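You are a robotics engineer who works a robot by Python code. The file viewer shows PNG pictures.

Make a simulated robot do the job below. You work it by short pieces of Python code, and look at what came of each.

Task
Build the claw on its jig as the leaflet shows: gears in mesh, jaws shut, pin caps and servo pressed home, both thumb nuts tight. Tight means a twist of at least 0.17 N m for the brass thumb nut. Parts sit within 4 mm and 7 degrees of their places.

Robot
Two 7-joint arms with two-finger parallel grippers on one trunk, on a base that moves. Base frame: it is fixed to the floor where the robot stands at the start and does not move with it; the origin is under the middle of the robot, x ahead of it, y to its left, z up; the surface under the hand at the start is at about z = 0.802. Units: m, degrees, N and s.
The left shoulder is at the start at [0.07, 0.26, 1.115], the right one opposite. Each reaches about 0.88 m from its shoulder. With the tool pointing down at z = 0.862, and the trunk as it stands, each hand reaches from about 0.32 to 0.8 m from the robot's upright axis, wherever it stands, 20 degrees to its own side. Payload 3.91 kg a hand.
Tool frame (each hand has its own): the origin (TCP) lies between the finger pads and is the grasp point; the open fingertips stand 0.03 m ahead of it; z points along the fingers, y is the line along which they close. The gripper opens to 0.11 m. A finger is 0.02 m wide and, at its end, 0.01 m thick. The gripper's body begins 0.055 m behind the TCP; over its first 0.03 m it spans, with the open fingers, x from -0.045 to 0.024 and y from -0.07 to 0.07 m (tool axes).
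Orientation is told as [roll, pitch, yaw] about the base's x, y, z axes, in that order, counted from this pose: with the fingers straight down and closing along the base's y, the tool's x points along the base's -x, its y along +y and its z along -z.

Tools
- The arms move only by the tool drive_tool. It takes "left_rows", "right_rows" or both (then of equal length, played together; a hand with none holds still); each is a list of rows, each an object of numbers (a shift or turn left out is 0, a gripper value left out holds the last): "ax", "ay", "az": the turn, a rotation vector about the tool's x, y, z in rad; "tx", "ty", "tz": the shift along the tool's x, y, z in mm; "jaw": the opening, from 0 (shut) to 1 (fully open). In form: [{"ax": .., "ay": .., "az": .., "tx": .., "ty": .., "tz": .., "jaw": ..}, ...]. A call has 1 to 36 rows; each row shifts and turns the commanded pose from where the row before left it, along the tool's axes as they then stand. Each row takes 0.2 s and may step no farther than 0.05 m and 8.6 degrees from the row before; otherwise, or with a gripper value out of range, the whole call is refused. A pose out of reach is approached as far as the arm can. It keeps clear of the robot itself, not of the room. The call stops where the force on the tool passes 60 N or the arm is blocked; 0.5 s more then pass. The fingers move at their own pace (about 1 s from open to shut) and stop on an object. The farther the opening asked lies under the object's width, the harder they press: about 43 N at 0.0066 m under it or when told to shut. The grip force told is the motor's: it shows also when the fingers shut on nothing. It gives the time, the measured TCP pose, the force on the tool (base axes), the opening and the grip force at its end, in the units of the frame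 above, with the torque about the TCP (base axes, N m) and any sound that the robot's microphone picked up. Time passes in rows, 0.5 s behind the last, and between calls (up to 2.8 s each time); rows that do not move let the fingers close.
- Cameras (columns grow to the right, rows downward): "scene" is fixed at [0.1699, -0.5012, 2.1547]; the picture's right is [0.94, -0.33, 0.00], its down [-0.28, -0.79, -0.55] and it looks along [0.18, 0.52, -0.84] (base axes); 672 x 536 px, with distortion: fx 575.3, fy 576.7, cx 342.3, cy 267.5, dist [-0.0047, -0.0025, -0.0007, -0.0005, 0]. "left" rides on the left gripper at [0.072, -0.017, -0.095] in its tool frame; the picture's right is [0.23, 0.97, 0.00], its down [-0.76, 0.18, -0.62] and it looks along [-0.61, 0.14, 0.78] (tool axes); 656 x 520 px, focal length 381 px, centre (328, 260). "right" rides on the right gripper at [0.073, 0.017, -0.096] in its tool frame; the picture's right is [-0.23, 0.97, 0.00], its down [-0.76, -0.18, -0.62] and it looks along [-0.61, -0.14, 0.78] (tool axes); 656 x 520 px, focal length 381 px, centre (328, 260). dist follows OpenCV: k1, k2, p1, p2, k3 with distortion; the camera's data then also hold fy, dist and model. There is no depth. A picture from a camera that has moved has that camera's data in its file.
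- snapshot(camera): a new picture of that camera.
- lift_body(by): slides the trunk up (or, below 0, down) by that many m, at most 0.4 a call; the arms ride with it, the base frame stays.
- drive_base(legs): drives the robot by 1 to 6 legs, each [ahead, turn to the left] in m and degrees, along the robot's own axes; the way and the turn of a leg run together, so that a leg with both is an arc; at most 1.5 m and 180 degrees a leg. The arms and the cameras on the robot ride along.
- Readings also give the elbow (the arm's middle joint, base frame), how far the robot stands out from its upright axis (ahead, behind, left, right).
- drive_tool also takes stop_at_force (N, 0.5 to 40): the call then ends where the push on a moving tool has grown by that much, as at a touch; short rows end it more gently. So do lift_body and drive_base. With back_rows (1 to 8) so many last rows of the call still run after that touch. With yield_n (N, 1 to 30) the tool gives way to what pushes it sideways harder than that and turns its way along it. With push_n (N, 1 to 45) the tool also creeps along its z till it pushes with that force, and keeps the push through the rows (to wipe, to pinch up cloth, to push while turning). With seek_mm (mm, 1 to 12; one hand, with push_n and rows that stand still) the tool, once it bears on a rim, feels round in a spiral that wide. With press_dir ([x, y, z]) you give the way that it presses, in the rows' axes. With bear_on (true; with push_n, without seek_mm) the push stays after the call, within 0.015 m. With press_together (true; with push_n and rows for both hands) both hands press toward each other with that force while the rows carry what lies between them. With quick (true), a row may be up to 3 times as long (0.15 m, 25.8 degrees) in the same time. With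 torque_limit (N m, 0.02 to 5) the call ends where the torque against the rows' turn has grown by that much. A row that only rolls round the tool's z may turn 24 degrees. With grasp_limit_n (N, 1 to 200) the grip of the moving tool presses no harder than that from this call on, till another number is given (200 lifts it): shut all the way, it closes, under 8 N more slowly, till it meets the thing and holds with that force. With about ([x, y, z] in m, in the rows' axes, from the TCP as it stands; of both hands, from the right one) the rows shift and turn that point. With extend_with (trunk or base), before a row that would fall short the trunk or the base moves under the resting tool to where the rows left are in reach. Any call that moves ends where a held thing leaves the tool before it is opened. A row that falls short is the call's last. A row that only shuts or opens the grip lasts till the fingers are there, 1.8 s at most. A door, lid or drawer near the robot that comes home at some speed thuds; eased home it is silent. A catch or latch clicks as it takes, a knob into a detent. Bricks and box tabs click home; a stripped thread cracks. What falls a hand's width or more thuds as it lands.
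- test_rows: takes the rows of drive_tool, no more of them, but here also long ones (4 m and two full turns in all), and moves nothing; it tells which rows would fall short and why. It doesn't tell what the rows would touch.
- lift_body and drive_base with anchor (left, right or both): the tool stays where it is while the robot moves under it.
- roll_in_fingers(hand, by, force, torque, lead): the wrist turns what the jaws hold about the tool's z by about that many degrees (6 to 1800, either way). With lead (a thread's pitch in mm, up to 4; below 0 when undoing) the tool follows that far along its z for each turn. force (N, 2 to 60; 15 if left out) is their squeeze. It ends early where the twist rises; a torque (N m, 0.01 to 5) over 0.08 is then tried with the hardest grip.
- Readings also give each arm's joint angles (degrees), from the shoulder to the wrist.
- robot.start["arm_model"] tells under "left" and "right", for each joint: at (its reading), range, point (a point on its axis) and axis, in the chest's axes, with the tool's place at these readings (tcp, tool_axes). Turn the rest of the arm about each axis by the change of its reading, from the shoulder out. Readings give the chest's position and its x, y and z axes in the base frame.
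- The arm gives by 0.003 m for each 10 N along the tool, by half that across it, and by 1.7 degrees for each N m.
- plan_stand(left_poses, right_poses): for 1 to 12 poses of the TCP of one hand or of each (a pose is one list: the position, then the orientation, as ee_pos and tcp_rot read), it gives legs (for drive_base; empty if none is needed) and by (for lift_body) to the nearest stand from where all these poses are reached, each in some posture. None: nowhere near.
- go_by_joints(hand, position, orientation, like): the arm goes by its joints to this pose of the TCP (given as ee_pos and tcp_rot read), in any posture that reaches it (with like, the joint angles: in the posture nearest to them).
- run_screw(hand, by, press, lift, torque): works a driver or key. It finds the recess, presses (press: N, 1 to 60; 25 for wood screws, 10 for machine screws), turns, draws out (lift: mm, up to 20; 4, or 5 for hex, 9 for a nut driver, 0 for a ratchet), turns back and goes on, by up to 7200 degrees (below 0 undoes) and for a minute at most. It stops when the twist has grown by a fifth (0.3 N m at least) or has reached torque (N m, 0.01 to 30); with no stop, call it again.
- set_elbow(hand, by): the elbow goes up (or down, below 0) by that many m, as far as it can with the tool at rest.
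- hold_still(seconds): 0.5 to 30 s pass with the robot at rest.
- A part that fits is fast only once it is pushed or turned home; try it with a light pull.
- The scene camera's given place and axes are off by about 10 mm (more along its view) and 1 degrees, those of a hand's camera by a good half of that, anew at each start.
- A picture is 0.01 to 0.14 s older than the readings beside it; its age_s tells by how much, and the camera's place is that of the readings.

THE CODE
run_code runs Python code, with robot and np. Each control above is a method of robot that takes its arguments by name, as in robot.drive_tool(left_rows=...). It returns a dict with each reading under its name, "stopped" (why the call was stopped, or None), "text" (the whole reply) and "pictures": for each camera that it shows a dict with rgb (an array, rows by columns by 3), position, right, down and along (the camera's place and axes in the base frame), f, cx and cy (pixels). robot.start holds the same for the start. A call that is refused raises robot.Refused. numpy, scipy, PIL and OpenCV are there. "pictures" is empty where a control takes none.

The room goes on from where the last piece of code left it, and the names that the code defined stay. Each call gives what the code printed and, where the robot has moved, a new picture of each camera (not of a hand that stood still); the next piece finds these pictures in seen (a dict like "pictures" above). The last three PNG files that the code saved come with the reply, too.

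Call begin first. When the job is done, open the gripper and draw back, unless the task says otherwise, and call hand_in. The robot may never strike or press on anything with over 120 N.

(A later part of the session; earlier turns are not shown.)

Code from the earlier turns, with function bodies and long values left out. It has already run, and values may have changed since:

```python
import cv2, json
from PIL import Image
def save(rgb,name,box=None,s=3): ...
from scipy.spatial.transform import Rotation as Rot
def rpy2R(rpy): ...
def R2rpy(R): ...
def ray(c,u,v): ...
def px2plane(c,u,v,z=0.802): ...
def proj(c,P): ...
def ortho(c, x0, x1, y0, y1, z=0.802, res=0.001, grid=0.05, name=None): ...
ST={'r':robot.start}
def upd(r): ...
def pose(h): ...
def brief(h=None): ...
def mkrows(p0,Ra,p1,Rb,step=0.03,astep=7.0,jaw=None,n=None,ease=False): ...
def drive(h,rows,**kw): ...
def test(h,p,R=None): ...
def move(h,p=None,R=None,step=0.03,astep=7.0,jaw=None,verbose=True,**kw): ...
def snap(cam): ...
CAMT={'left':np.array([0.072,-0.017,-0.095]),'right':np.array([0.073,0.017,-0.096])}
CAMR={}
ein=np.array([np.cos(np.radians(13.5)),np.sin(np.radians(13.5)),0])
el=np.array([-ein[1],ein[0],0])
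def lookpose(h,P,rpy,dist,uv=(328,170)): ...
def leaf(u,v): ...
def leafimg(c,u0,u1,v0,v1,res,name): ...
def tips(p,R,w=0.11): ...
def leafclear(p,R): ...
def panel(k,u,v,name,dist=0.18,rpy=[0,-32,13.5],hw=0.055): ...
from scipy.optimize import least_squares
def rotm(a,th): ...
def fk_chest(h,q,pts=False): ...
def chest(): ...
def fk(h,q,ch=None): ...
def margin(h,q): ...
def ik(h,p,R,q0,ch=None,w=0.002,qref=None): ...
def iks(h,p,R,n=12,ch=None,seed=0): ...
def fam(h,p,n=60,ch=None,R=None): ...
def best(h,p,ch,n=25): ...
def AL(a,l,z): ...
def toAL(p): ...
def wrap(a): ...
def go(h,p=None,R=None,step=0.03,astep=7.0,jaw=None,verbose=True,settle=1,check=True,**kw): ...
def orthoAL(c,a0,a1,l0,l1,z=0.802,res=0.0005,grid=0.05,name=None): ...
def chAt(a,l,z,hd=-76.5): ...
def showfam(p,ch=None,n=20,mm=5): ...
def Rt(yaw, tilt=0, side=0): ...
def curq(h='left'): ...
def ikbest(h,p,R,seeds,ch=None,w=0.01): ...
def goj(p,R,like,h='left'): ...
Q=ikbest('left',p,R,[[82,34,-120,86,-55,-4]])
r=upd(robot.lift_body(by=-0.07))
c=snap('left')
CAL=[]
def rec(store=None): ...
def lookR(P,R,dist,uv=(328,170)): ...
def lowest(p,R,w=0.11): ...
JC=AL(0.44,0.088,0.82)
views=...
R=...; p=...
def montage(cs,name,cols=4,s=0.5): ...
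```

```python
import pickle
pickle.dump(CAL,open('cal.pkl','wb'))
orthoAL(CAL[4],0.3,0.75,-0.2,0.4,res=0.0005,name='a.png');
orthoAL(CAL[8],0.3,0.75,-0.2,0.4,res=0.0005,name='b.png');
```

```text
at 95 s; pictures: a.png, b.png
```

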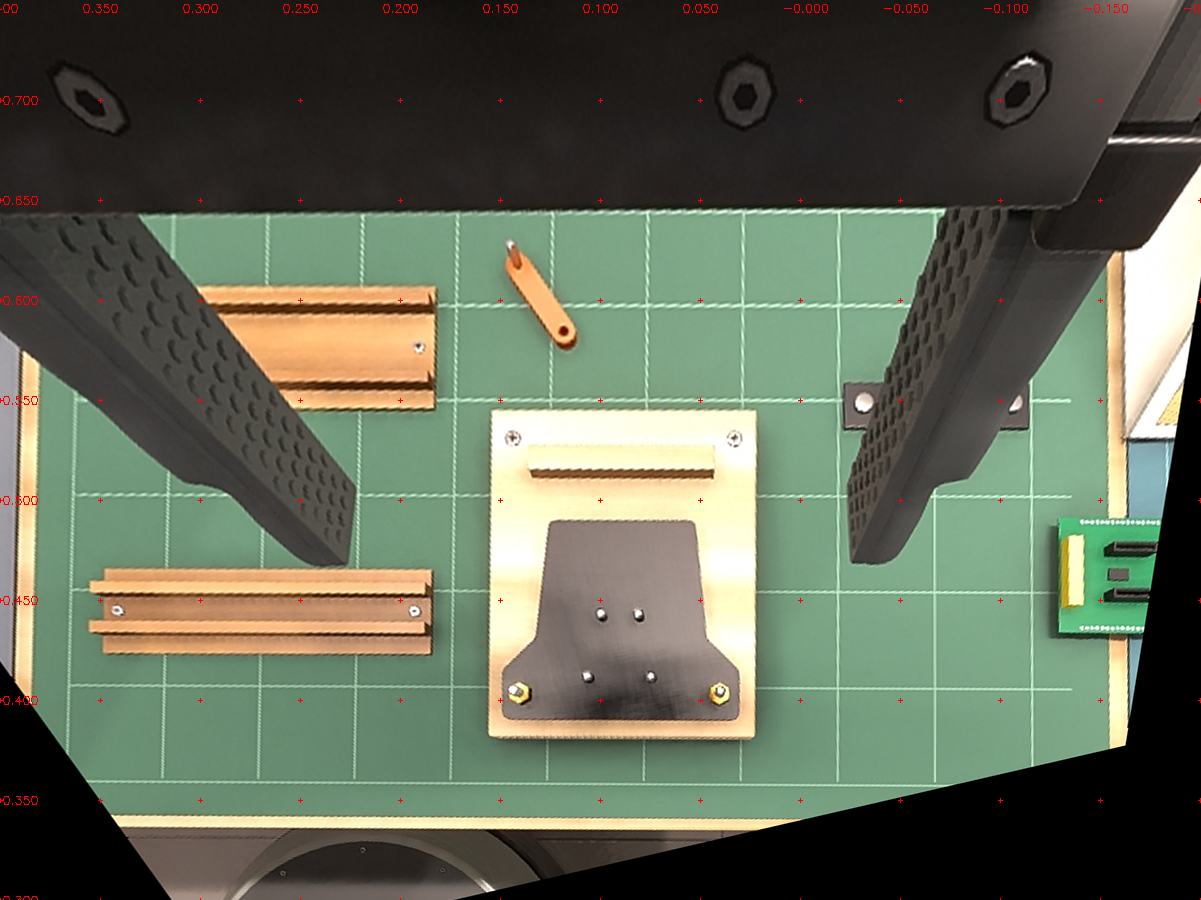

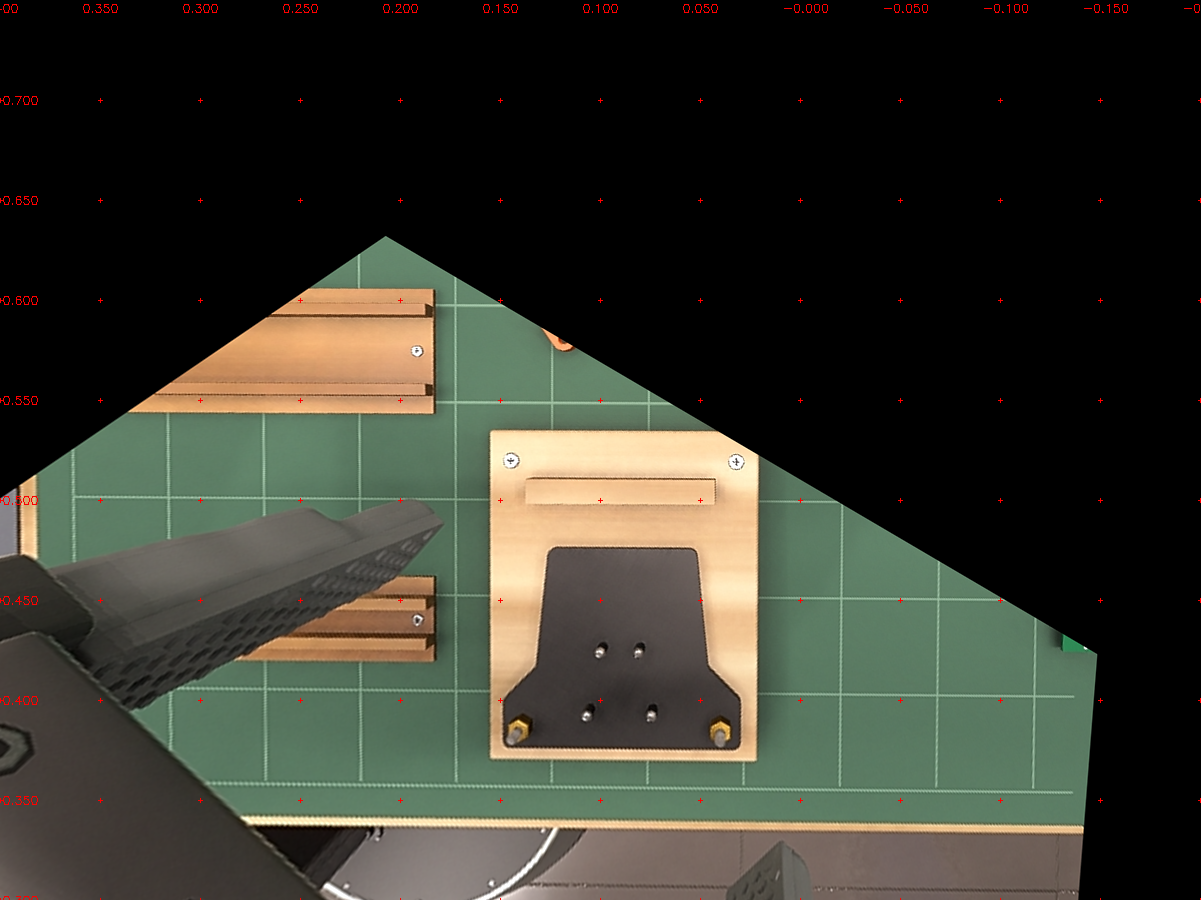

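```python
from scipy.ndimage import map_coordinates, gaussian_filter1d
def camRC(c): return np.array([c['right'],c['down'],c['along']]).T, np.array(c['position'],float)
def orth(R): u,s,vt=np.linalg.svd(R); return u@vt
# nominal mount
ts=[];Rs=[]
for c in CAL:
    Rc,C=camRC(c); ts.append(c['tR'].T@(C-c['tp'])); Rs.append(orth(c['tR'].T@Rc))
NT=np.mean(ts,0); NR=orth(np.mean(Rs,0)); print('nominal',NT,np.std(ts,0),np.degrees(np.std([Rot.from_matrix(NR.T@R).as_rotvec() for R in Rs],0)))
def toolread(c):
    Rc,C=camRC(c); R2=orth(Rc)@NR.T; p2=C-R2@NT
    R=orth((R2+c['tR'])/2); return (p2+c['tp'])/2,R
def mkcam(c,Rc,C,f=380.9):
    return dict(rgb=c['rgb'],position=C,right=Rc[:,0],down=Rc[:,1],along=Rc[:,2],f=f,cx=CXY[0],cy=CXY[1])
CXY=[328.,260.]
def samp(img,uv,order=1):
    if img.ndim==3: return np.stack([samp(img[...,i],uv,order) for i in range(img.shape[2])],-1)
    return map_coordinates(img,[uv[...,1],uv[...,0]],order=order,mode='nearest')
def ridgepts(c,lines,z,rng=10):
    img=np.asarray(c['rgb']).astype(float); out=[]
    for m,(kind,off) in enumerate(lines):
        s=np.arange(-0.11,0.36,0.002) if kind==0 else np.arange(0.362,0.70,0.002)
        P=(off*ein+s[:,None]*el if kind==0 else off*el+s[:,None]*ein)+np.array([0,0,z]); T=el if kind==0 else ein
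        dep=(P-c['position'])@c['along']; ok=(dep>0.05)&(dep<0.42)
        uv=proj(c,P); t=proj(c,P+T*1e-4)-uv; t/=np.linalg.norm(t,axis=1)[:,None]; n=np.c_[-t[:,1],t[:,0]]
        ok&=(uv[:,0]>12)&(uv[:,0]<644)&(uv[:,1]>12)&(uv[:,1]<400)
        uv,t,n=uv[ok],t[ok],n[ok]
        if not len(uv): continue
        d=np.arange(-rng-4,rng+4.01,0.25)
        pr=np.mean([samp(img,uv[:,None]+n[:,None]*d[None,:,None]+t[:,None]*k) for k in(-1.5,0,1.5)],0)
        g=pr.mean(-1); resp=-gaussian_filter1d(g,4,axis=1,order=2)*16
        for i in range(len(uv)):
            j=16+np.argmax(resp[i,16:-16])
            if j<=16 or j>=len(d)-17: continue
            A,B=pr[i,j-14],pr[i,j+14]
            if not all(X[1]>X[0]*1.15 and X[1]>X[2]*1.05 for X in (A,B)): continue
            if abs(A.mean()-B.mean())>8 or resp[i,j]<5: continue
            a,b,cc=resp[i,j-1:j+2]; dd=d[j]+0.25*0.5*(a-cc)/(a-2*b+cc)
            out.append((m,*(uv[i]+n[i]*dd),*n[i]))
    return np.array(out)
LINES=[(0,0.357+0.048*i) for i in range(8)]+[(1,-0.1175+0.048*j) for j in range(11)]
kinds=np.array([k for k,o in LINES])
TR=[toolread(c) for c in CAL]
def unpack(x):
    he=x[:6]; f=x[6]; z=x[7]; th=x[8]; offs=x[9:9+len(LINES)]; V=x[9+len(LINES):].reshape(-1,6)
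    return he,f,z,th,offs,V
def camk(x,k):
    he,f,z,th,offs,V=unpack(x); p,R=TR[k]
    R=Rot.from_rotvec(V[k,3:]).as_matrix()@R; p=p+V[k,:3]
    return R@NR@Rot.from_rotvec(he[3:]).as_matrix(), p+R@(NT+he[:3])
def res(x,OB,split=False):
    he,f,z,th,offs,V=unpack(x); Rz=Rot.from_euler('z',th).as_matrix(); e0=Rz@ein; e1=Rz@el; out=[]
    ctr=AL(0.45,0.09,0)
    for k,ob in enumerate(OB):
        Rc,C=camk(x,k); m=ob[:,0].astype(int)
        N=np.where(kinds[m][:,None]==0,e0,e1); T=np.where(kinds[m][:,None]==0,e1,e0)
        o=offs[m]-np.where(kinds[m]==0,0.45,0.09); P0=ctr+N*o[:,None]+np.array([0,0,z])
        ln=np.cross(P0-C,T)@Rc
        out.append((ln[:,0]*(ob[:,1]-CXY[0])+ln[:,1]*(ob[:,2]-CXY[1])+ln[:,2]*f)/np.hypot(ln[:,0],ln[:,1]))
    if split: return out
    return np.r_[np.concatenate(out)/0.5,(V[:,:3]/0.0004).ravel(),(V[:,3:]/np.radians(0.08)).ravel(),(f-380.9)/FS,(offs-np.array([o for k,o in LINES]))/0.01]
FS=5
x=np.r_[np.zeros(6),380.9,0.802,0,[o for k,o in LINES],np.zeros(6*len(CAL))]
xs=np.r_[np.full(3,1e-3),np.full(3,3e-3),1,1e-3,3e-3,np.full(len(LINES),1e-3),np.tile([1e-3]*3+[2e-3]*3,len(CAL))]
for rng in (12,4):
    he,f,z,th,offs,V=unpack(x)
    OB=[ridgepts(mkcam(c,*camk(x,k),f),list(zip(kinds,offs)),z,rng) for k,c in enumerate(CAL)]
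    s=least_squares(res,x,args=(OB,),x_scale=xs,loss='soft_l1',f_scale=1.5,max_nfev=25); x=s.x
    he,f,z,th,offs,V=unpack(x)
    print('he',he[:3]*1000,np.degrees(he[3:]),'f',f,'z',z,'th',np.degrees(th)); print(offs,np.diff(offs))
    print([(len(r),round(np.median(np.abs(r)),2)) for r in res(x,OB,True)])
print(np.c_[V[:,:3]*1000,np.degrees(V[:,3:])].round(2))
```

```text
nominal [ 0.0723 -0.017  -0.0952] [0.0012 0.001  0.0008] [0.0739 0.0745 0.0728]
he [12.0612 -4.2826 -7.7106] [-1.0864 -0.0617  0.24  ] f 381.62913548223725 z 0.8016870369951333 th -0.5863098842081438
[ 0.3544  0.4043  0.4542  0.5041  0.5543  0.6042  0.6541  0.7041 -0.1227 -0.0728 -0.0229  0.0269  0.0768  0.1267  0.1766  0.2265  0.2764  0.3263  0.3762] [ 0.0499  0.0499  0.0499  0.0502  0.0499  0.0499  0.05   -0.8268  0.0499  0.0499  0.0499  0.0499  0.0499  0.0499  0.0499  0.0499  0.0499  0.0499]
[(593, np.float64(0.02)), (726, np.float64(0.04)), (1058, np.float64(0.04)), (687, np.float64(0.01)), (1356, np.float64(0.03)), (357, np.float64(0.02)), (770, np.float64(0.05)), (407, np.float64(0.02)), (983, np.float64(0.03)), (554, np.float64(0.02)), (513, np.float64(0.03)), (708, np.float64(0.04)), (646, np.float64(0.03)), (1099, np.float64(0.04))]
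he [12.003  -4.2791 -7.7074] [-1.0789 -0.0606  0.2402] f 381.4469921972435 z 0.8016577798425266 th -0.5830625657047924
[ 0.3543  0.4043  0.4542  0.5041  0.5543  0.6042  0.6542  0.7042 -0.1228 -0.0728 -0.023   0.0269  0.0768  0.1267  0.1767  0.2266  0.2765  0.3264  0.3764] [ 0.0499  0.0499  0.0499  0.0502  0.0499  0.0499  0.05   -0.8269  0.0499  0.0499  0.0499  0.0499  0.0499  0.0499  0.0499  0.05    0.0499  0.0499]
[(750, np.float64(0.03)), (807, np.float64(0.05)), (1048, np.float64(0.06)), (790, np.float64(0.02)), (1268, np.float64(0.03)), (551, np.float64(0.02)), (739, np.float64(0.04)), (435, np.float64(0.02)), (1020, np.float64(0.04)), (583, np.float64(0.01)), (589, np.float64(0.04)), (732, np.float64(0.03)), (709, np.float64(0.03)), (1056, np.float64(0.04))]
[[-0.21 -0.36  0.18  0.02 -0.04 -0.01]
 [ 0.52  0.15 -0.45  0.    0.01 -0.07]
 [-0.34 -0.5   0.16  0.02  0.    0.01]
 [-0.07 -0.02 -0.35  0.    0.06 -0.09]
 [-0.1   0.77  0.37  0.05  0.01  0.07]
 [ 0.89 -0.41 -0.31  0.02 -0.02 -0.02]
 [-0.04  0.09  0.49 -0.03 -0.    0.05]
 [-0.45 -0.29 -0.13  0.03 -0.02  0.01]
 [-0.5   0.   -0.08  0.04  0.   -0.02]
 [-0.07 -0.    0.39 -0.03 -0.01  0.05]
 [ 0.58  0.94  0.88  0.05 -0.04 -0.02]
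 [-0.23 -0.09  0.05  0.02  0.05 -0.03]
 [-0.07  0.58 -0.31  0.01  0.04  0.05]
 [ 0.68 -0.34 -0.75 -0.03 -0.03  0.01]]
at 95 s; pictures: none, as the robot has not moved
```

```python
FS=0.01
def res2(x,OB):
    offs=x[9:9+len(LINES)]; d=np.diff(offs); d=np.r_[d[:3],d[4:7],d[8:]]
    return np.r_[res(x,OB),(d-0.05)/2e-6]
s=least_squares(res2,x,args=(OB,),x_scale=xs,max_nfev=25,loss='soft_l1',f_scale=1.5); x=s.x
he,f,ZM,th,offs,V=unpack(x)
print('he',he[:3]*1000,np.degrees(he[3:]),'f',f,'z',ZM,'th',np.degrees(th)); print(offs,np.diff(offs)); print([round(np.median(np.abs(r)),3) for r in res(x,OB,True)])
HT=NT+he[:3]; HR=NR@Rot.from_rotvec(he[3:]).as_matrix(); print(HT,HR)
CALC=[mkcam(c,*camk(x,k)) for k,c in enumerate(CAL)]
# new bench frame
ctr=AL(0.45,0.09,0); BANG=13.5+np.degrees(th)
ein=np.array([np.cos(np.radians(BANG)),np.sin(np.radians(BANG)),0]); el=np.array([-ein[1],ein[0],0])
GOFF=np.where(kinds==0,offs-0.45+ctr@ein,offs-0.09+ctr@el); print(BANG,GOFF)
CAMT['left']=HT; CAMR['left']=HR
def cam(c):
    p,R=toolread(c); return mkcam(c,R@HR,p+R@HT)
def toolcam(c): return mkcam(c,HR,HT)
def draw(c,polys,name=None,box=None,s=3,cols=None,rot=False,pts=False):
    box=box or (0,0,656,520); im=np.asarray(c['rgb']).astype(np.uint8)
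    M=np.array([[s,0,-box[0]*s],[0,s,-box[1]*s]],float)
    im=cv2.warpAffine(im,M,(int((box[2]-box[0])*s),int((box[3]-box[1])*s)),flags=cv2.INTER_CUBIC)
    for i,P in enumerate(polys):
        uv=(proj(c,np.array(P))-box[:2])*s; col=cols[i] if cols else (0,255,255)
        if pts or len(uv)==1:
            for q in uv: cv2.circle(im,tuple(np.round(q*16).astype(int).tolist()),20,col,-1,cv2.LINE_AA,4)
        else: cv2.polylines(im,[np.round(uv*16).astype(np.int32)],False,col,1,cv2.LINE_AA,4)
    if rot: im=np.ascontiguousarray(im[::-1,::-1])
    if name: Image.fromarray(im).save(name)
    return im
def fingerpoly(w):
    return [[(x,sy*w/2,z) for x,z in [(0.01,-0.03),(0.01,0.03),(-0.01,0.03),(-0.01,-0.03)]] for sy in(-1,1)]
draw(toolcam(CAL[4]),fingerpoly(0.11),'a.png',(60,120,600,400),2.5);
orthoAL(CALC[3],0.36,0.55,0.0,0.19,z=0.819,res=0.0002,grid=0.02,name='b.png');
```

```text
he [12.033  -4.2839 -7.7984] [-1.0785 -0.0623  0.2405] f 381.17077708915593 z 0.8015899330508588 th -0.5833309576074737
[ 0.3542  0.4042  0.4542  0.5042  0.5544  0.6044  0.6544  0.7044 -0.1231 -0.0731 -0.0232  0.0268  0.0768  0.1267  0.1767  0.2268  0.2768  0.3268  0.3768] [ 0.05    0.05    0.05    0.0502  0.05    0.05    0.05   -0.8275  0.05    0.05    0.05    0.05    0.0499  0.05    0.05    0.05    0.05    0.05  ]
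[np.float64(0.03), np.float64(0.046), np.float64(0.059), np.float64(0.022), np.float64(0.037), np.float64(0.04), np.float64(0.044), np.float64(0.024), np.float64(0.036), np.float64(0.027), np.float64(0.029), np.float64(0.058), np.float64(0.045), np.float64(0.045)]
[ 0.0843 -0.0213 -0.103 ] [[ 0.2234 -0.751  -0.6214]
 [ 0.9747  0.1711  0.1436]
 [-0.0015 -0.6378  0.7702]]
12.916669042392526 [ 0.3532  0.4032  0.4532  0.5032  0.5534  0.6034  0.6534  0.7034 -0.1186 -0.0686 -0.0186  0.0314  0.0814  0.1313  0.1813  0.2313  0.2813  0.3313  0.3813]
at 95 s; pictures: a.png, b.png
```

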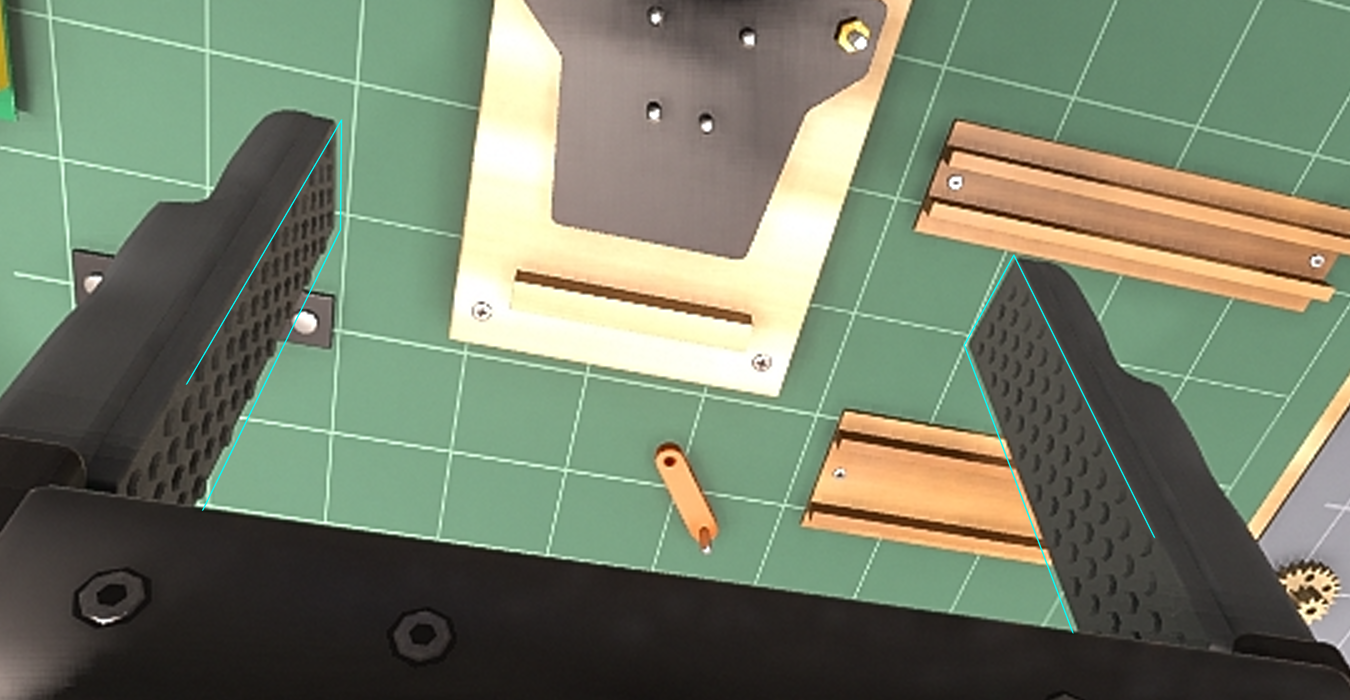

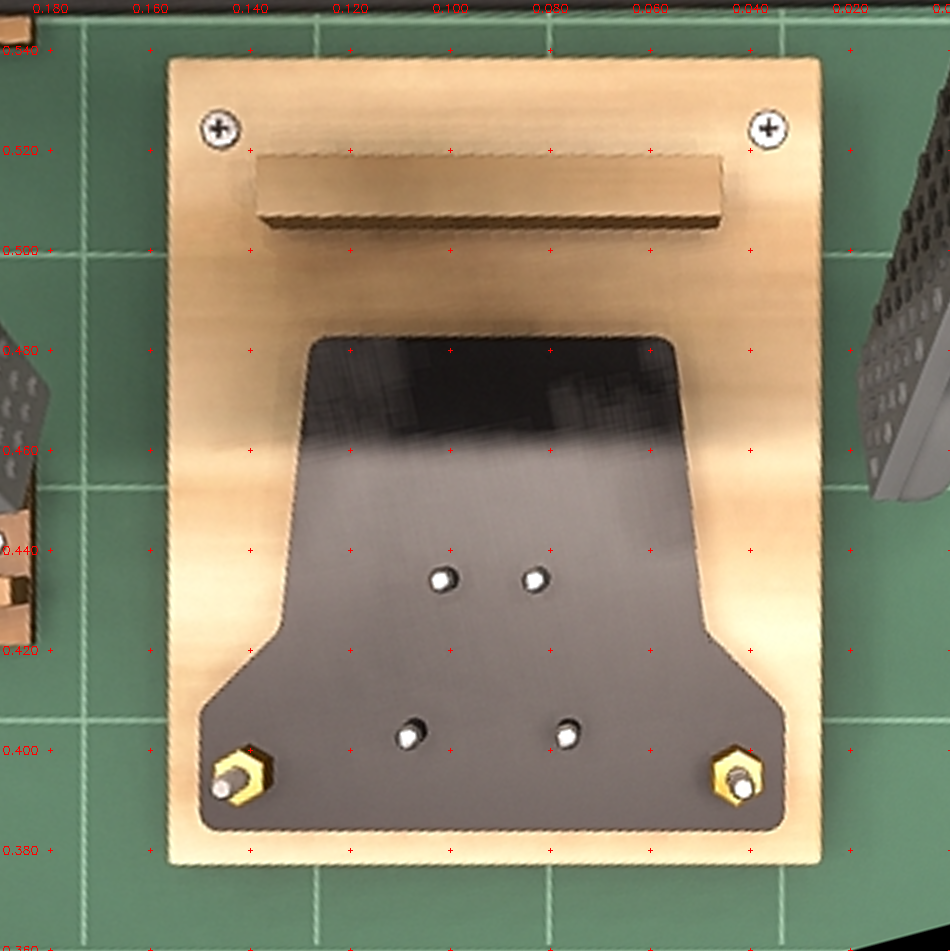

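```python
F0=float(f)
def mkcam(c,Rc,C,f=None):
    return dict(rgb=c['rgb'],position=C,right=Rc[:,0],down=Rc[:,1],along=Rc[:,2],f=F0,cx=328.,cy=260.)
CALC=[mkcam(c,*camk(x,k)) for k,c in enumerate(CAL)]
XCAL=x.copy()
def T4(R,p): T=np.eye(4); T[:3,:3]=R; T[:3,3]=p; return T
def Rz(d): return Rot.from_euler('z',d,degrees=True).as_matrix()
def ap(T,P): return np.asarray(P,float)@T[:3,:3].T+T[:3,3]
def inframe(c,T):
    # camera expressed in frame T (T: frame->world, metres); result in mm
    Rc,C=camRC(c); return mkcam(c,T[:3,:3].T@Rc,T[:3,:3].T@(C-T[:3,3])*1000)
def gripmask(w):
    # pixels covered by the gripper (True)
    tc=mkcam({'rgb':None},HR,HT); m=np.zeros((520,656),np.uint8)
    cv2.fillPoly(m,[np.array([(0,318),(20,288),(80,290),(90,310),(560,368),(600,372),(656,440),(656,520),(0,520)])],1)
    for sy in(-1,1):
        for z0,z1,t0,t1,hx in [(0.0315,0.0,0.011,0.016,0.0115),(0.002,-0.06,0.024,0.028,0.013)]:
            P=[(sx*hx,sy*(w/2-0.0012+k*t),z) for sx in(-1,1) for k in(0,1) for z,t in((z0,t0),(z1,t1))]
            cv2.fillConvexPoly(m,cv2.convexHull(np.round(proj(tc,np.array(P))).astype(np.int32)),1)
    return cv2.dilate(m,np.ones((5,5),np.uint8))>0
def edges(img,uv,n,rng,sign=None,mask=None,thr=6,sig=0.8):
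    d=np.arange(-rng-3,rng+3.01,0.25); t=np.c_[-n[:,1],n[:,0]]
    G=uv[:,None]+n[:,None]*d[None,:,None]
    pr=np.mean([samp(img,G+t[:,None]*k) for k in(-0.8,0,0.8)],0)
    g=gaussian_filter1d(pr,sig*4,axis=1,order=1)*4
    if g.ndim==3: g=np.linalg.norm(g,axis=-1)/1.7
    elif sign is None: g=np.abs(g)
    else: g=g*np.reshape(sign,(-1,1))
    j=12+np.argmax(g[:,12:-12],1); i=np.arange(len(uv))
    a,b,cc=g[i,j-1],g[i,j],g[i,j+1]
    dd=d[j]+0.125*(a-cc)/np.minimum(a-2*b+cc,-1e-9)
    ok=(b>thr)&(b>=a)&(b>=cc)&(uv[:,0]>4)&(uv[:,0]<651)&(uv[:,1]>4)&(uv[:,1]<515)
    q=uv+n*np.clip(dd,-rng,rng)[:,None]
    if mask is not None:
        for qq in (q,uv):
            ok&=~mask[np.clip(np.round(qq[:,1]).astype(int),0,519),np.clip(np.round(qq[:,0]).astype(int),0,655)]
    return q,ok
def imnormal(c,P,N):
    # image normal of the edge with outward (horizontal) normal N
    T=np.c_[-N[:,1],N[:,0],np.zeros(len(N))]; e=0.01 if np.abs(c['position']).max()>5 else 1e-5
    uv=proj(c,P); t=proj(c,P+T*e)-uv; t/=np.linalg.norm(t,axis=1)[:,None]; n=np.c_[-t[:,1],t[:,0]]
    sg=np.sign(((proj(c,P+N*e)-uv)*n).sum(1)); return uv,n*sg[:,None]
def seg(a,b,n,m0=0,m1=0):
    # points on a CCW outline segment with outward normals
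    a=np.array(a,float);b=np.array(b,float); L=np.linalg.norm(b-a); t=(b-a)/L
    s=np.linspace(m0,L-m1,n); return np.c_[a+s[:,None]*t,np.tile([t[1],-t[0]],(n,1))]
def arc(cx,cy,r,a0,a1,n,inward=False):
    a=np.radians(np.linspace(a0,a1,n)); sg=-1 if inward else 1
    return np.c_[cx+r*np.cos(a),cy+r*np.sin(a),sg*np.cos(a),sg*np.sin(a)]
def sil(o,z0,z1,C):
    N=np.c_[o[:,2:4],np.zeros(len(o))]; face=((C[:2]-o[:,:2])*o[:,2:4]).sum(1)>0
    return np.c_[o[:,:2],np.where(face,z0,z1)],N,face
def plate_o(p):
    w1,v1,w2,v2,w3,v3,v4=p
    V=[(w3,v4),(w3,v3),(w2,v2),(w1,v1),(-w1,v1),(-w2,v2),(-w3,v3),(-w3,v4)]; ns=[10,10,28,32,28,10,10,50]
    return np.vstack([seg(V[i],V[(i+1)%8],ns[i],4.5,4.5) for i in range(8)])
def wood_o(p):
    w,v0,v1=p; V=[(w,v0),(w,v1),(-w,v1),(-w,v0)]
    return np.vstack([seg(V[i],V[(i+1)%4],50,3,3) for i in range(4)])
def jigT(p): return T4(Rz(BANG-90+p[2]),AL(p[0]/1000,p[1]/1000,0))
def jigpts(p,c):
    cj=inframe(c,jigT(p[:3])); C=cj['position']
    P1,N1,f1=sil(plate_o(p[3:10]),p[13],p[14],C); P2,N2,f2=sil(wood_o(p[10:13]),ZM*1000,p[13],C)
    P2[:,2]=np.where(f2,np.nan,P2[:,2])
    return cj,np.vstack([P1,P2]),np.vstack([N1,N2]),len(P1)
pj=np.array([403.5,91.7,0, 36.5,79,43,20.5,58.5,5,-19.5, 65,-26,134, 816,819.])
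M110=gripmask(0.11)
for rng in (6,3,2):
    OBJ=[]
    for c in CALC:
        cj,P,N,n1=jigpts(pj,c); good=np.isfinite(P[:,2]); P[~good,2]=810
        uv,n=imnormal(cj,P,N); img=np.asarray(c['rgb']).astype(float)[...,0]
        q,ok=edges(img,uv,n,rng,np.r_[np.ones(n1),-np.ones(len(P)-n1)],M110,thr=12); OBJ.append((q,n,ok&good))
    def rj(p):
        o=[]
        for c,(q,n,ok) in zip(CALC,OBJ):
            cj,P,N,n1=jigpts(p,c); o.append(np.nan_to_num(((proj(cj,P)-q)*n).sum(1)[ok]))
        return np.r_[np.concatenate(o),(p[0]-403.5)*10]
    s=least_squares(rj,pj,loss='soft_l1',f_scale=0.2); pj=s.x; print(pj.round(2),np.median(np.abs(s.fun)),len(s.fun))
def orthoF(cj,u0,u1,v0,v1,z,res=0.1):
    U,V=np.meshgrid(np.arange(u0,u1,res),np.arange(v1,v0,-res)); uv=proj(cj,np.stack([U,V,np.full_like(U,z)],-1)).astype(np.float32)
    return cv2.remap(np.asarray(cj['rgb']).astype(np.uint8),uv[...,0],uv[...,1],cv2.INTER_CUBIC)
CJ=[inframe(c,jigT(pj)) for c in CALC]
Image.fromarray(np.vstack([orthoF(CJ[k],-65,65,-22,48,pj[14],0.12) for k in (2,10)])).save('a.png')
Image.fromarray(np.vstack([orthoF(CJ[k],-65,65,-22,48,pj[14],0.12) for k in (6,12)])).save('b.png')
```

```text
[403.5   91.36   0.01  35.94  78.88  41.92  20.88  57.92   4.97 -18.96  65.69 -26.74 135.53 817.2  821.5 ] 0.09142931875641713 4650
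[403.5   91.36   0.01  35.94  78.88  41.92  20.88  57.92   4.95 -18.96  65.69 -26.74 135.53 817.2  821.51] 0.09078377331365564 4637
[403.5   91.36   0.01  35.94  78.88  41.92  20.88  57.92   4.95 -18.96  65.69 -26.74 135.53 817.2  821.51] 0.09072083467777844 4636
at 95 s; pictures: a.png, b.png
```

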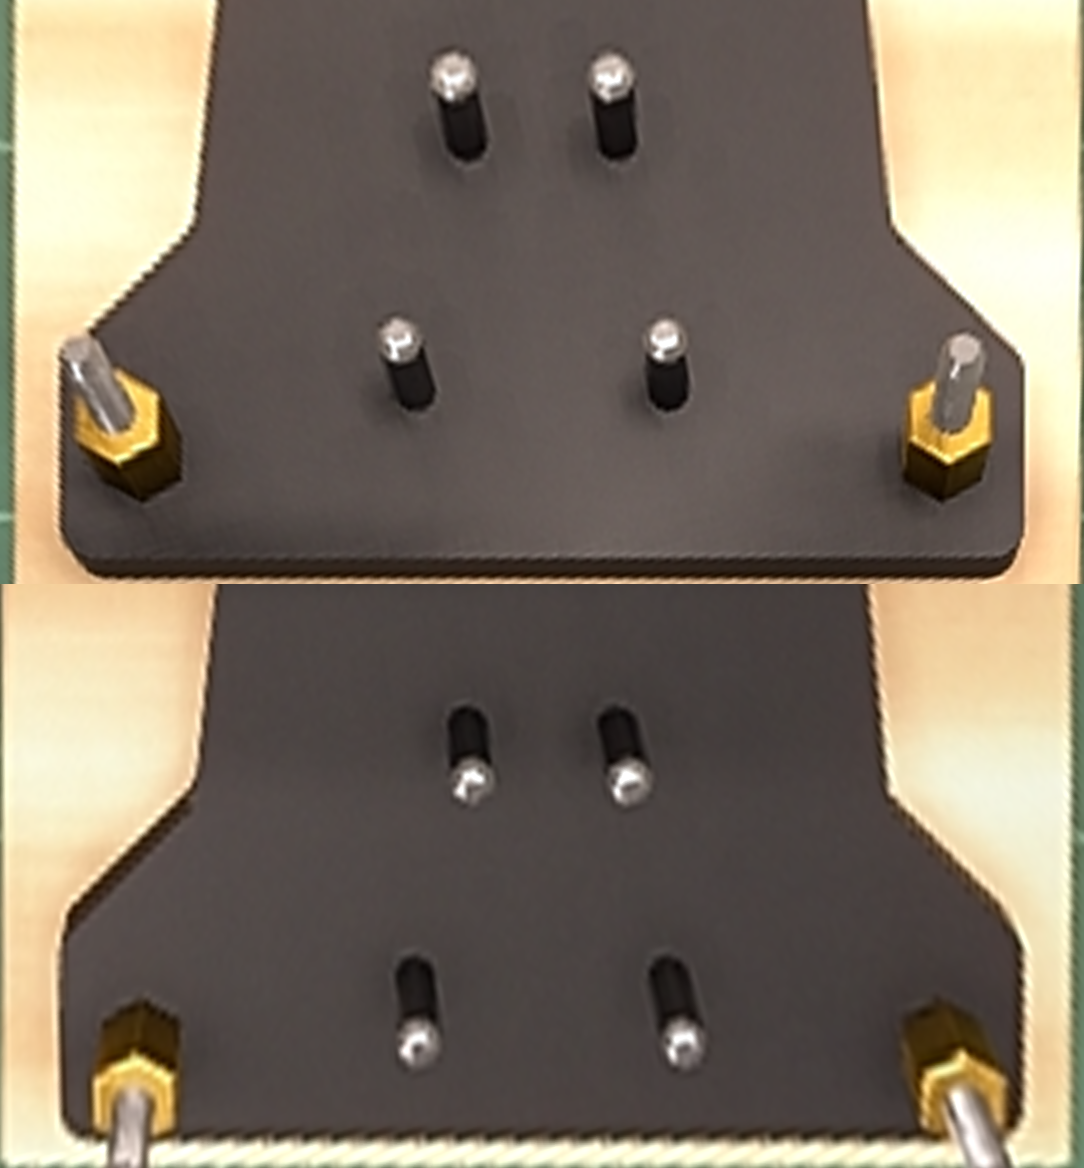

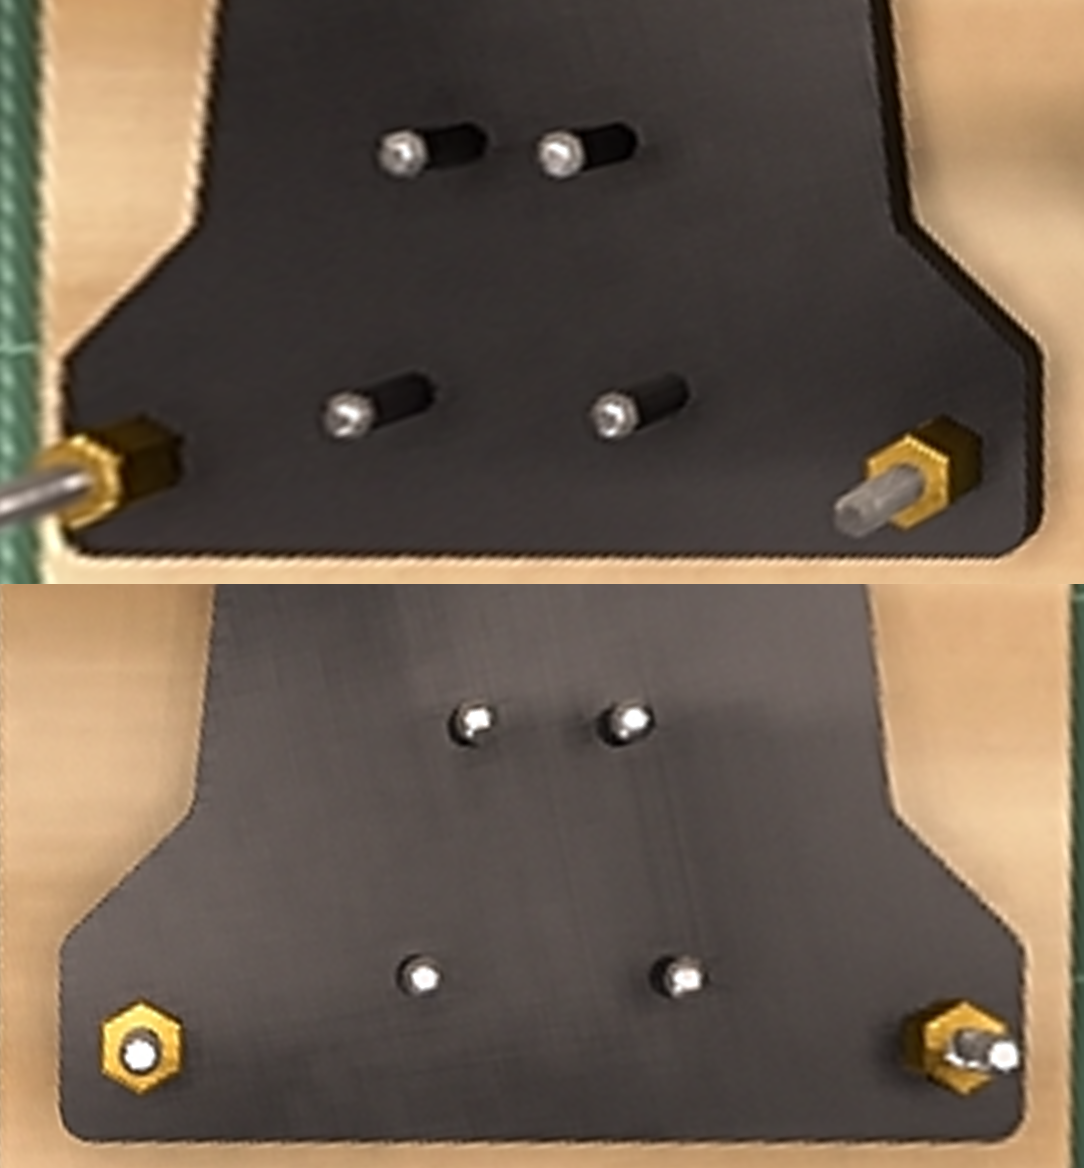

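```python
def tri(rays):
    A=np.zeros((3,3));b=np.zeros(3)
    for o,d in rays:
        d=d/np.linalg.norm(d); M=np.eye(3)-np.outer(d,d); A+=M; b+=M@o
    P=np.linalg.solve(A,b); return P,[round(float(np.linalg.norm(np.cross(P-o,d/np.linalg.norm(d)))),2) for o,d in rays]
def rr(k,px,py):
    P=np.array([-65+px*.12,48-(py%584)*.12,pj[14]]); o=CJ[k]['position']; return o,P-o
for nm,pk in dict(lL=[(2,453,75),(10,471,782),(6,401,154),(12,472,722)],lR=[(2,611,76),(10,629,782),(6,560,154),(12,631,721)],gL=[(2,399,339),(10,418,1043),(6,348,414),(12,419,976)],gR=[(2,664,340),(10,682,1043),(6,613,415),(12,684,976)],sL=[(2,80,349),(12,140,1053)],sR=[(2,964,349),(6,853,515),(12,1002,1054)],hR=[(2,951,425),(6,908,480),(12,966,1048),(10,962,1096)]).items():
    print(nm,*tri([rr(*q) for q in pk]))
rows=[]
for z in (829,831,833,835):
    rows.append(np.mean([orthoF(CJ[k],-60,60,-16,38,z,0.1) for k in (0,1,2,3,5,6,7,9,10,11,12)],0).astype(np.uint8)[::1])
Image.fromarray(np.vstack(rows)).resize((840,1512)).save('a.png')
# bar height
rows=[np.mean([orthoF(CJ[k],-60,60,95,125,z,0.1) for k in (0,2,3,4,8,10,12,13)],0).astype(np.uint8) for z in (823,825,827,829)]
Image.fromarray(np.vstack(rows)).save('b.png')
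```

```text
lL [ -9.252   30.922  829.1627] [0.33, 0.07, 0.08, 0.42]
lR [  8.9522  30.9321 829.1507] [0.16, 0.04, 0.09, 0.2]
gL [-15.4008   1.1449 829.0917] [0.19, 0.25, 0.08, 0.41]
gR [ 15.0376   1.0834 829.1036] [0.11, 0.17, 0.08, 0.28]
sL [-47.8054  -6.7664 837.2694] [0.13, 0.13]
sR [ 48.0705  -6.8507 837.1979] [0.16, 0.13, 0.13]
hR [ 48.09    -7.1964 827.393 ] [0.24, 0.26, 0.21, 0.12]
at 95 s; pictures: a.png, b.png
```

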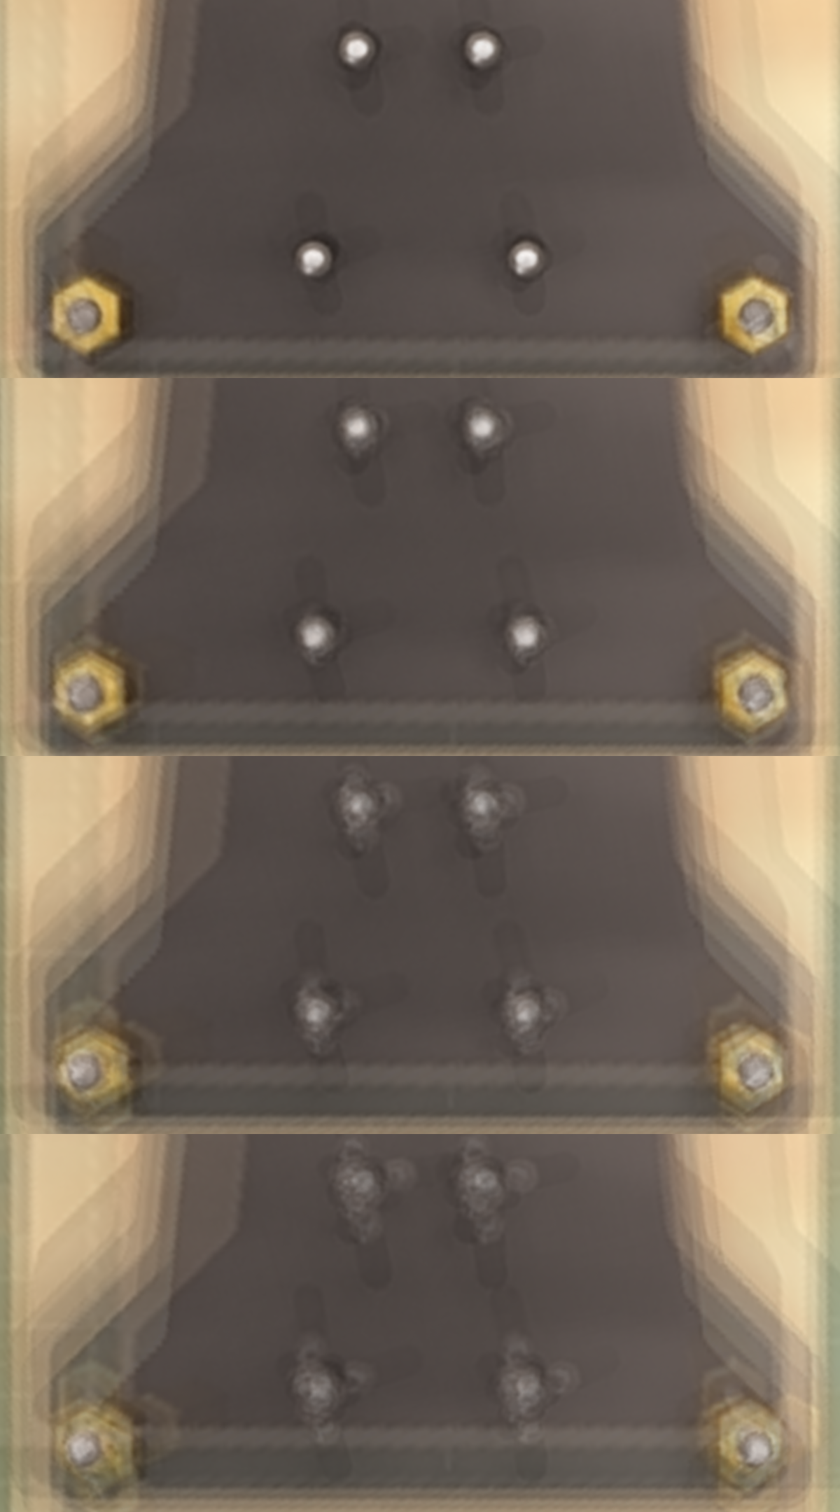

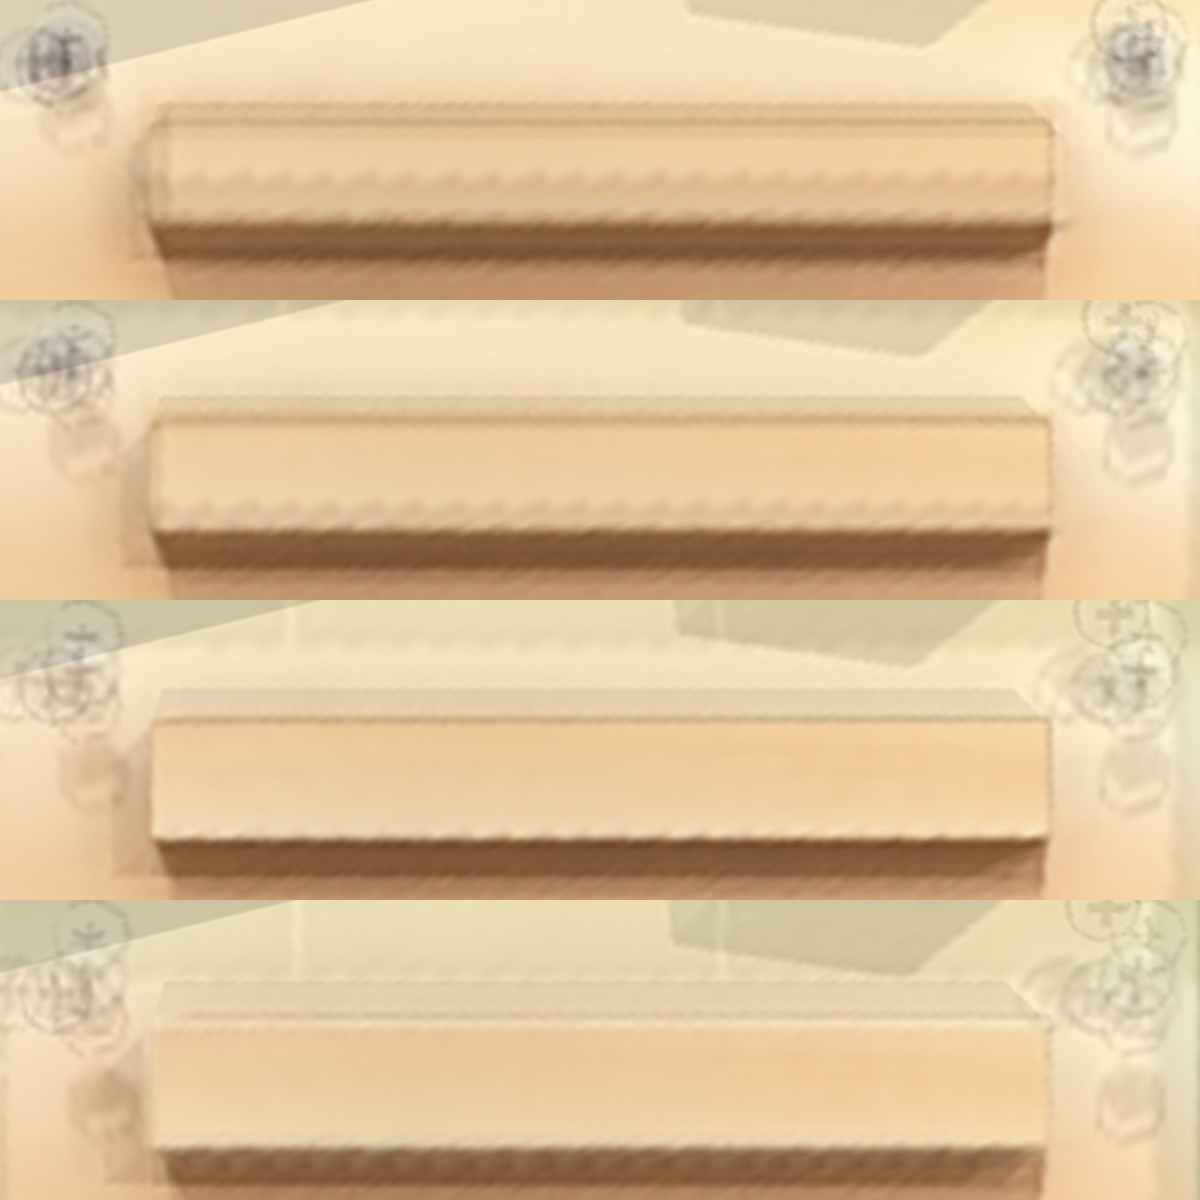

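```python
TJ=T4(Rz(BANG-90+pj[2]),AL(0.4045,pj[1]/1000,pj[14]/1000))
PL=pj[3:10]-np.array([0,1,0,1,0,1,1]); WD=pj[10:13]-np.array([0,1,1]); ZW=pj[13]-pj[14]; ZMAT=ZM*1000-pj[14]
PLO=plate_o(PL); WDO=wood_o(WD)
GL=[(k,o) for k,o in zip(kinds,GOFF)]
def pert(cj,d,pivot):
    Rc,C=camRC(cj); dR=Rot.from_rotvec(d[3:]).as_matrix()
    return mkcam(cj,dR@Rc,pivot+dR@(C-pivot)+d[:3])
WC=[np.eye(4)]  # correction: reading world -> jig world
def locate(c,rngs=(8,3,2),mask=None,verbose=True,ret=False):
    """camera and tool pose in the jig frame (mm)"""
    c0=inframe(cam(c),np.linalg.inv(WC[0])@TJ); Rc,C=camRC(c0); piv=C-Rc@HR.T@HT*1000
    M=gripmask(c['w']); M=M if mask is None else M|mask
    img=np.asarray(c['rgb']).astype(float); d=np.zeros(6)
    for rng in rngs:
        cj=pert(c0,d,piv); C=cj['position']
        P1,N1,f1=sil(PLO,ZW,0,C); P2,N2,f2=sil(WDO,ZMAT,ZW,C); P=np.vstack([P1,P2[~f2]]); N=np.vstack([N1,N2[~f2]])
        uv,n=imnormal(cj,P,N); q,ok=edges(img[...,0],uv,n,rng,np.r_[np.ones(len(P1)),-np.ones((~f2).sum())],M,thr=12)
        # the wood side of each edge must look like wood
        sd=np.r_[np.ones(len(P1)),-np.ones((~f2).sum())][:,None]; col=samp(img,q+n*sd*3); ok&=(col[:,0]>col[:,2]*1.12)&(col[:,0]>70)&(col[:,1]>col[:,0]*0.6)
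        P,q,n=P[ok],q[ok],n[ok]
        Rc,C=camRC(cj); cw=mkcam(c,TJ[:3,:3]@Rc,ap(TJ,C/1000)); ob=ridgepts(cw,GL,ZM,rng)
        if len(ob):
            ob=ob[~M[np.clip(ob[:,2].astype(int),0,519),np.clip(ob[:,1].astype(int),0,655)]]
        if len(ob):
            m=ob[:,0].astype(int); TT=np.where(kinds[m][:,None]==0,el,ein)@TJ[:3,:3]
            P0=ap(np.linalg.inv(TJ),np.where(kinds[m][:,None]==0,ein,el)*GOFF[m][:,None]+[0,0,ZM])*1000
        def rf(d):
            cj=pert(c0,d,piv); Rc,C=camRC(cj); o=[((proj(cj,P)-q)*n).sum(1)/0.4]
            if len(ob):
                ln=np.cross(P0-C,TT)@Rc; o.append((ln[:,0]*(ob[:,1]-328)+ln[:,1]*(ob[:,2]-260)+ln[:,2]*F0)/np.hypot(ln[:,0],ln[:,1])/0.3)
            return np.r_[np.concatenate(o),d[:3]/3,d[3:]/0.005]
        s=least_squares(rf,d,x_scale=[1,1,1,.005,.005,.005],loss='cauchy',f_scale=1.0 if rng<5 else 4); d=s.x
    cj=pert(c0,d,piv); Rc,C=camRC(cj); R=Rc@HR.T; p=C-R@HT*1000
    if verbose: print('loc corr',d[:3].round(2),np.degrees(d[3:]).round(2),'n',len(P),len(ob),'med',round(np.median(np.abs(s.fun))*0.35,3))
    cj['T']=T4(R,p); cj['w']=c['w']; cj['raw']=c
    return cj
go('left',AL(0.42,0.12,0.95),Rt(200,0),verbose=False); go('left',AL(0.42,0.10,0.93),Rt(110,0),verbose=False)
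go('left',AL(0.425,0.09,0.88),Rt(38,0),settle=3)
prev=locate(rec())
for t in [(0,0,0),(1,0,0),(0.3,0,0),(0.3,0,0),(-0.3,0,0),(0,0.3,0),(0,-0.5,0),(0,0,-10),(0,0,10),(10,10,0),(-10,-10,0)]:
    r=drive('left',[dict(tx=t[0],ty=t[1],tz=t[2]),{},{}]); cj=locate(rec(),verbose=False)
    D=np.linalg.inv(prev['T'])@cj['T']; print(t,D[:3,3].round(2),np.degrees(Rot.from_matrix(D[:3,:3]).as_rotvec()).round(2)); prev=cj
```

```text
left [0.3939 0.1824 0.8786] [ 0.2 -0.2 38. ] F [-0.2, 0.4, 0.3] T [-0.01, 0.01, -0.05] w 0.11 g 0.0 J [86.7, 51.6, -121.2, 111.6, -59.0, -13.6, -99.6]
loc corr [-0.06  0.2   0.17] [ 0.01 -0.   -0.04] n 264 448 med 0.057
(0, 0, 0) [ 0.06  0.13 -0.21] [ 0.03  0.01 -0.11]
(1, 0, 0) [ 0.83 -0.83  0.23] [-0.01 -0.02  0.  ]
(0.3, 0, 0) [ 0.43  0.69 -0.84] [ 0.02 -0.01 -0.01]
(0.3, 0, 0) [-0.02 -0.    0.05] [-0.01  0.01  0.01]
(-0.3, 0, 0) [-0.01  0.01  0.01] [-0. -0. -0.]
(0, 0.3, 0) [-0.    0.01 -0.  ] [ 0. -0. -0.]
(0, -0.5, 0) [ 0.01 -0.01 -0.  ] [-0.    0.01  0.  ]
(0, 0, -10) [ -0.09  -0.32 -10.45] [ 0.03  0.03 -0.04]
(0, 0, 10) [ 0.13 -0.89  9.74] [-0.07 -0.06  0.08]
(10, 10, 0) [10.62 10.8   0.55] [ 0.06  0.03 -0.06]
(-10, -10, 0) [-9.83 -9.6  -0.26] [-0.02 -0.02  0.02]
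at 112 s; pictures: scene, left
```

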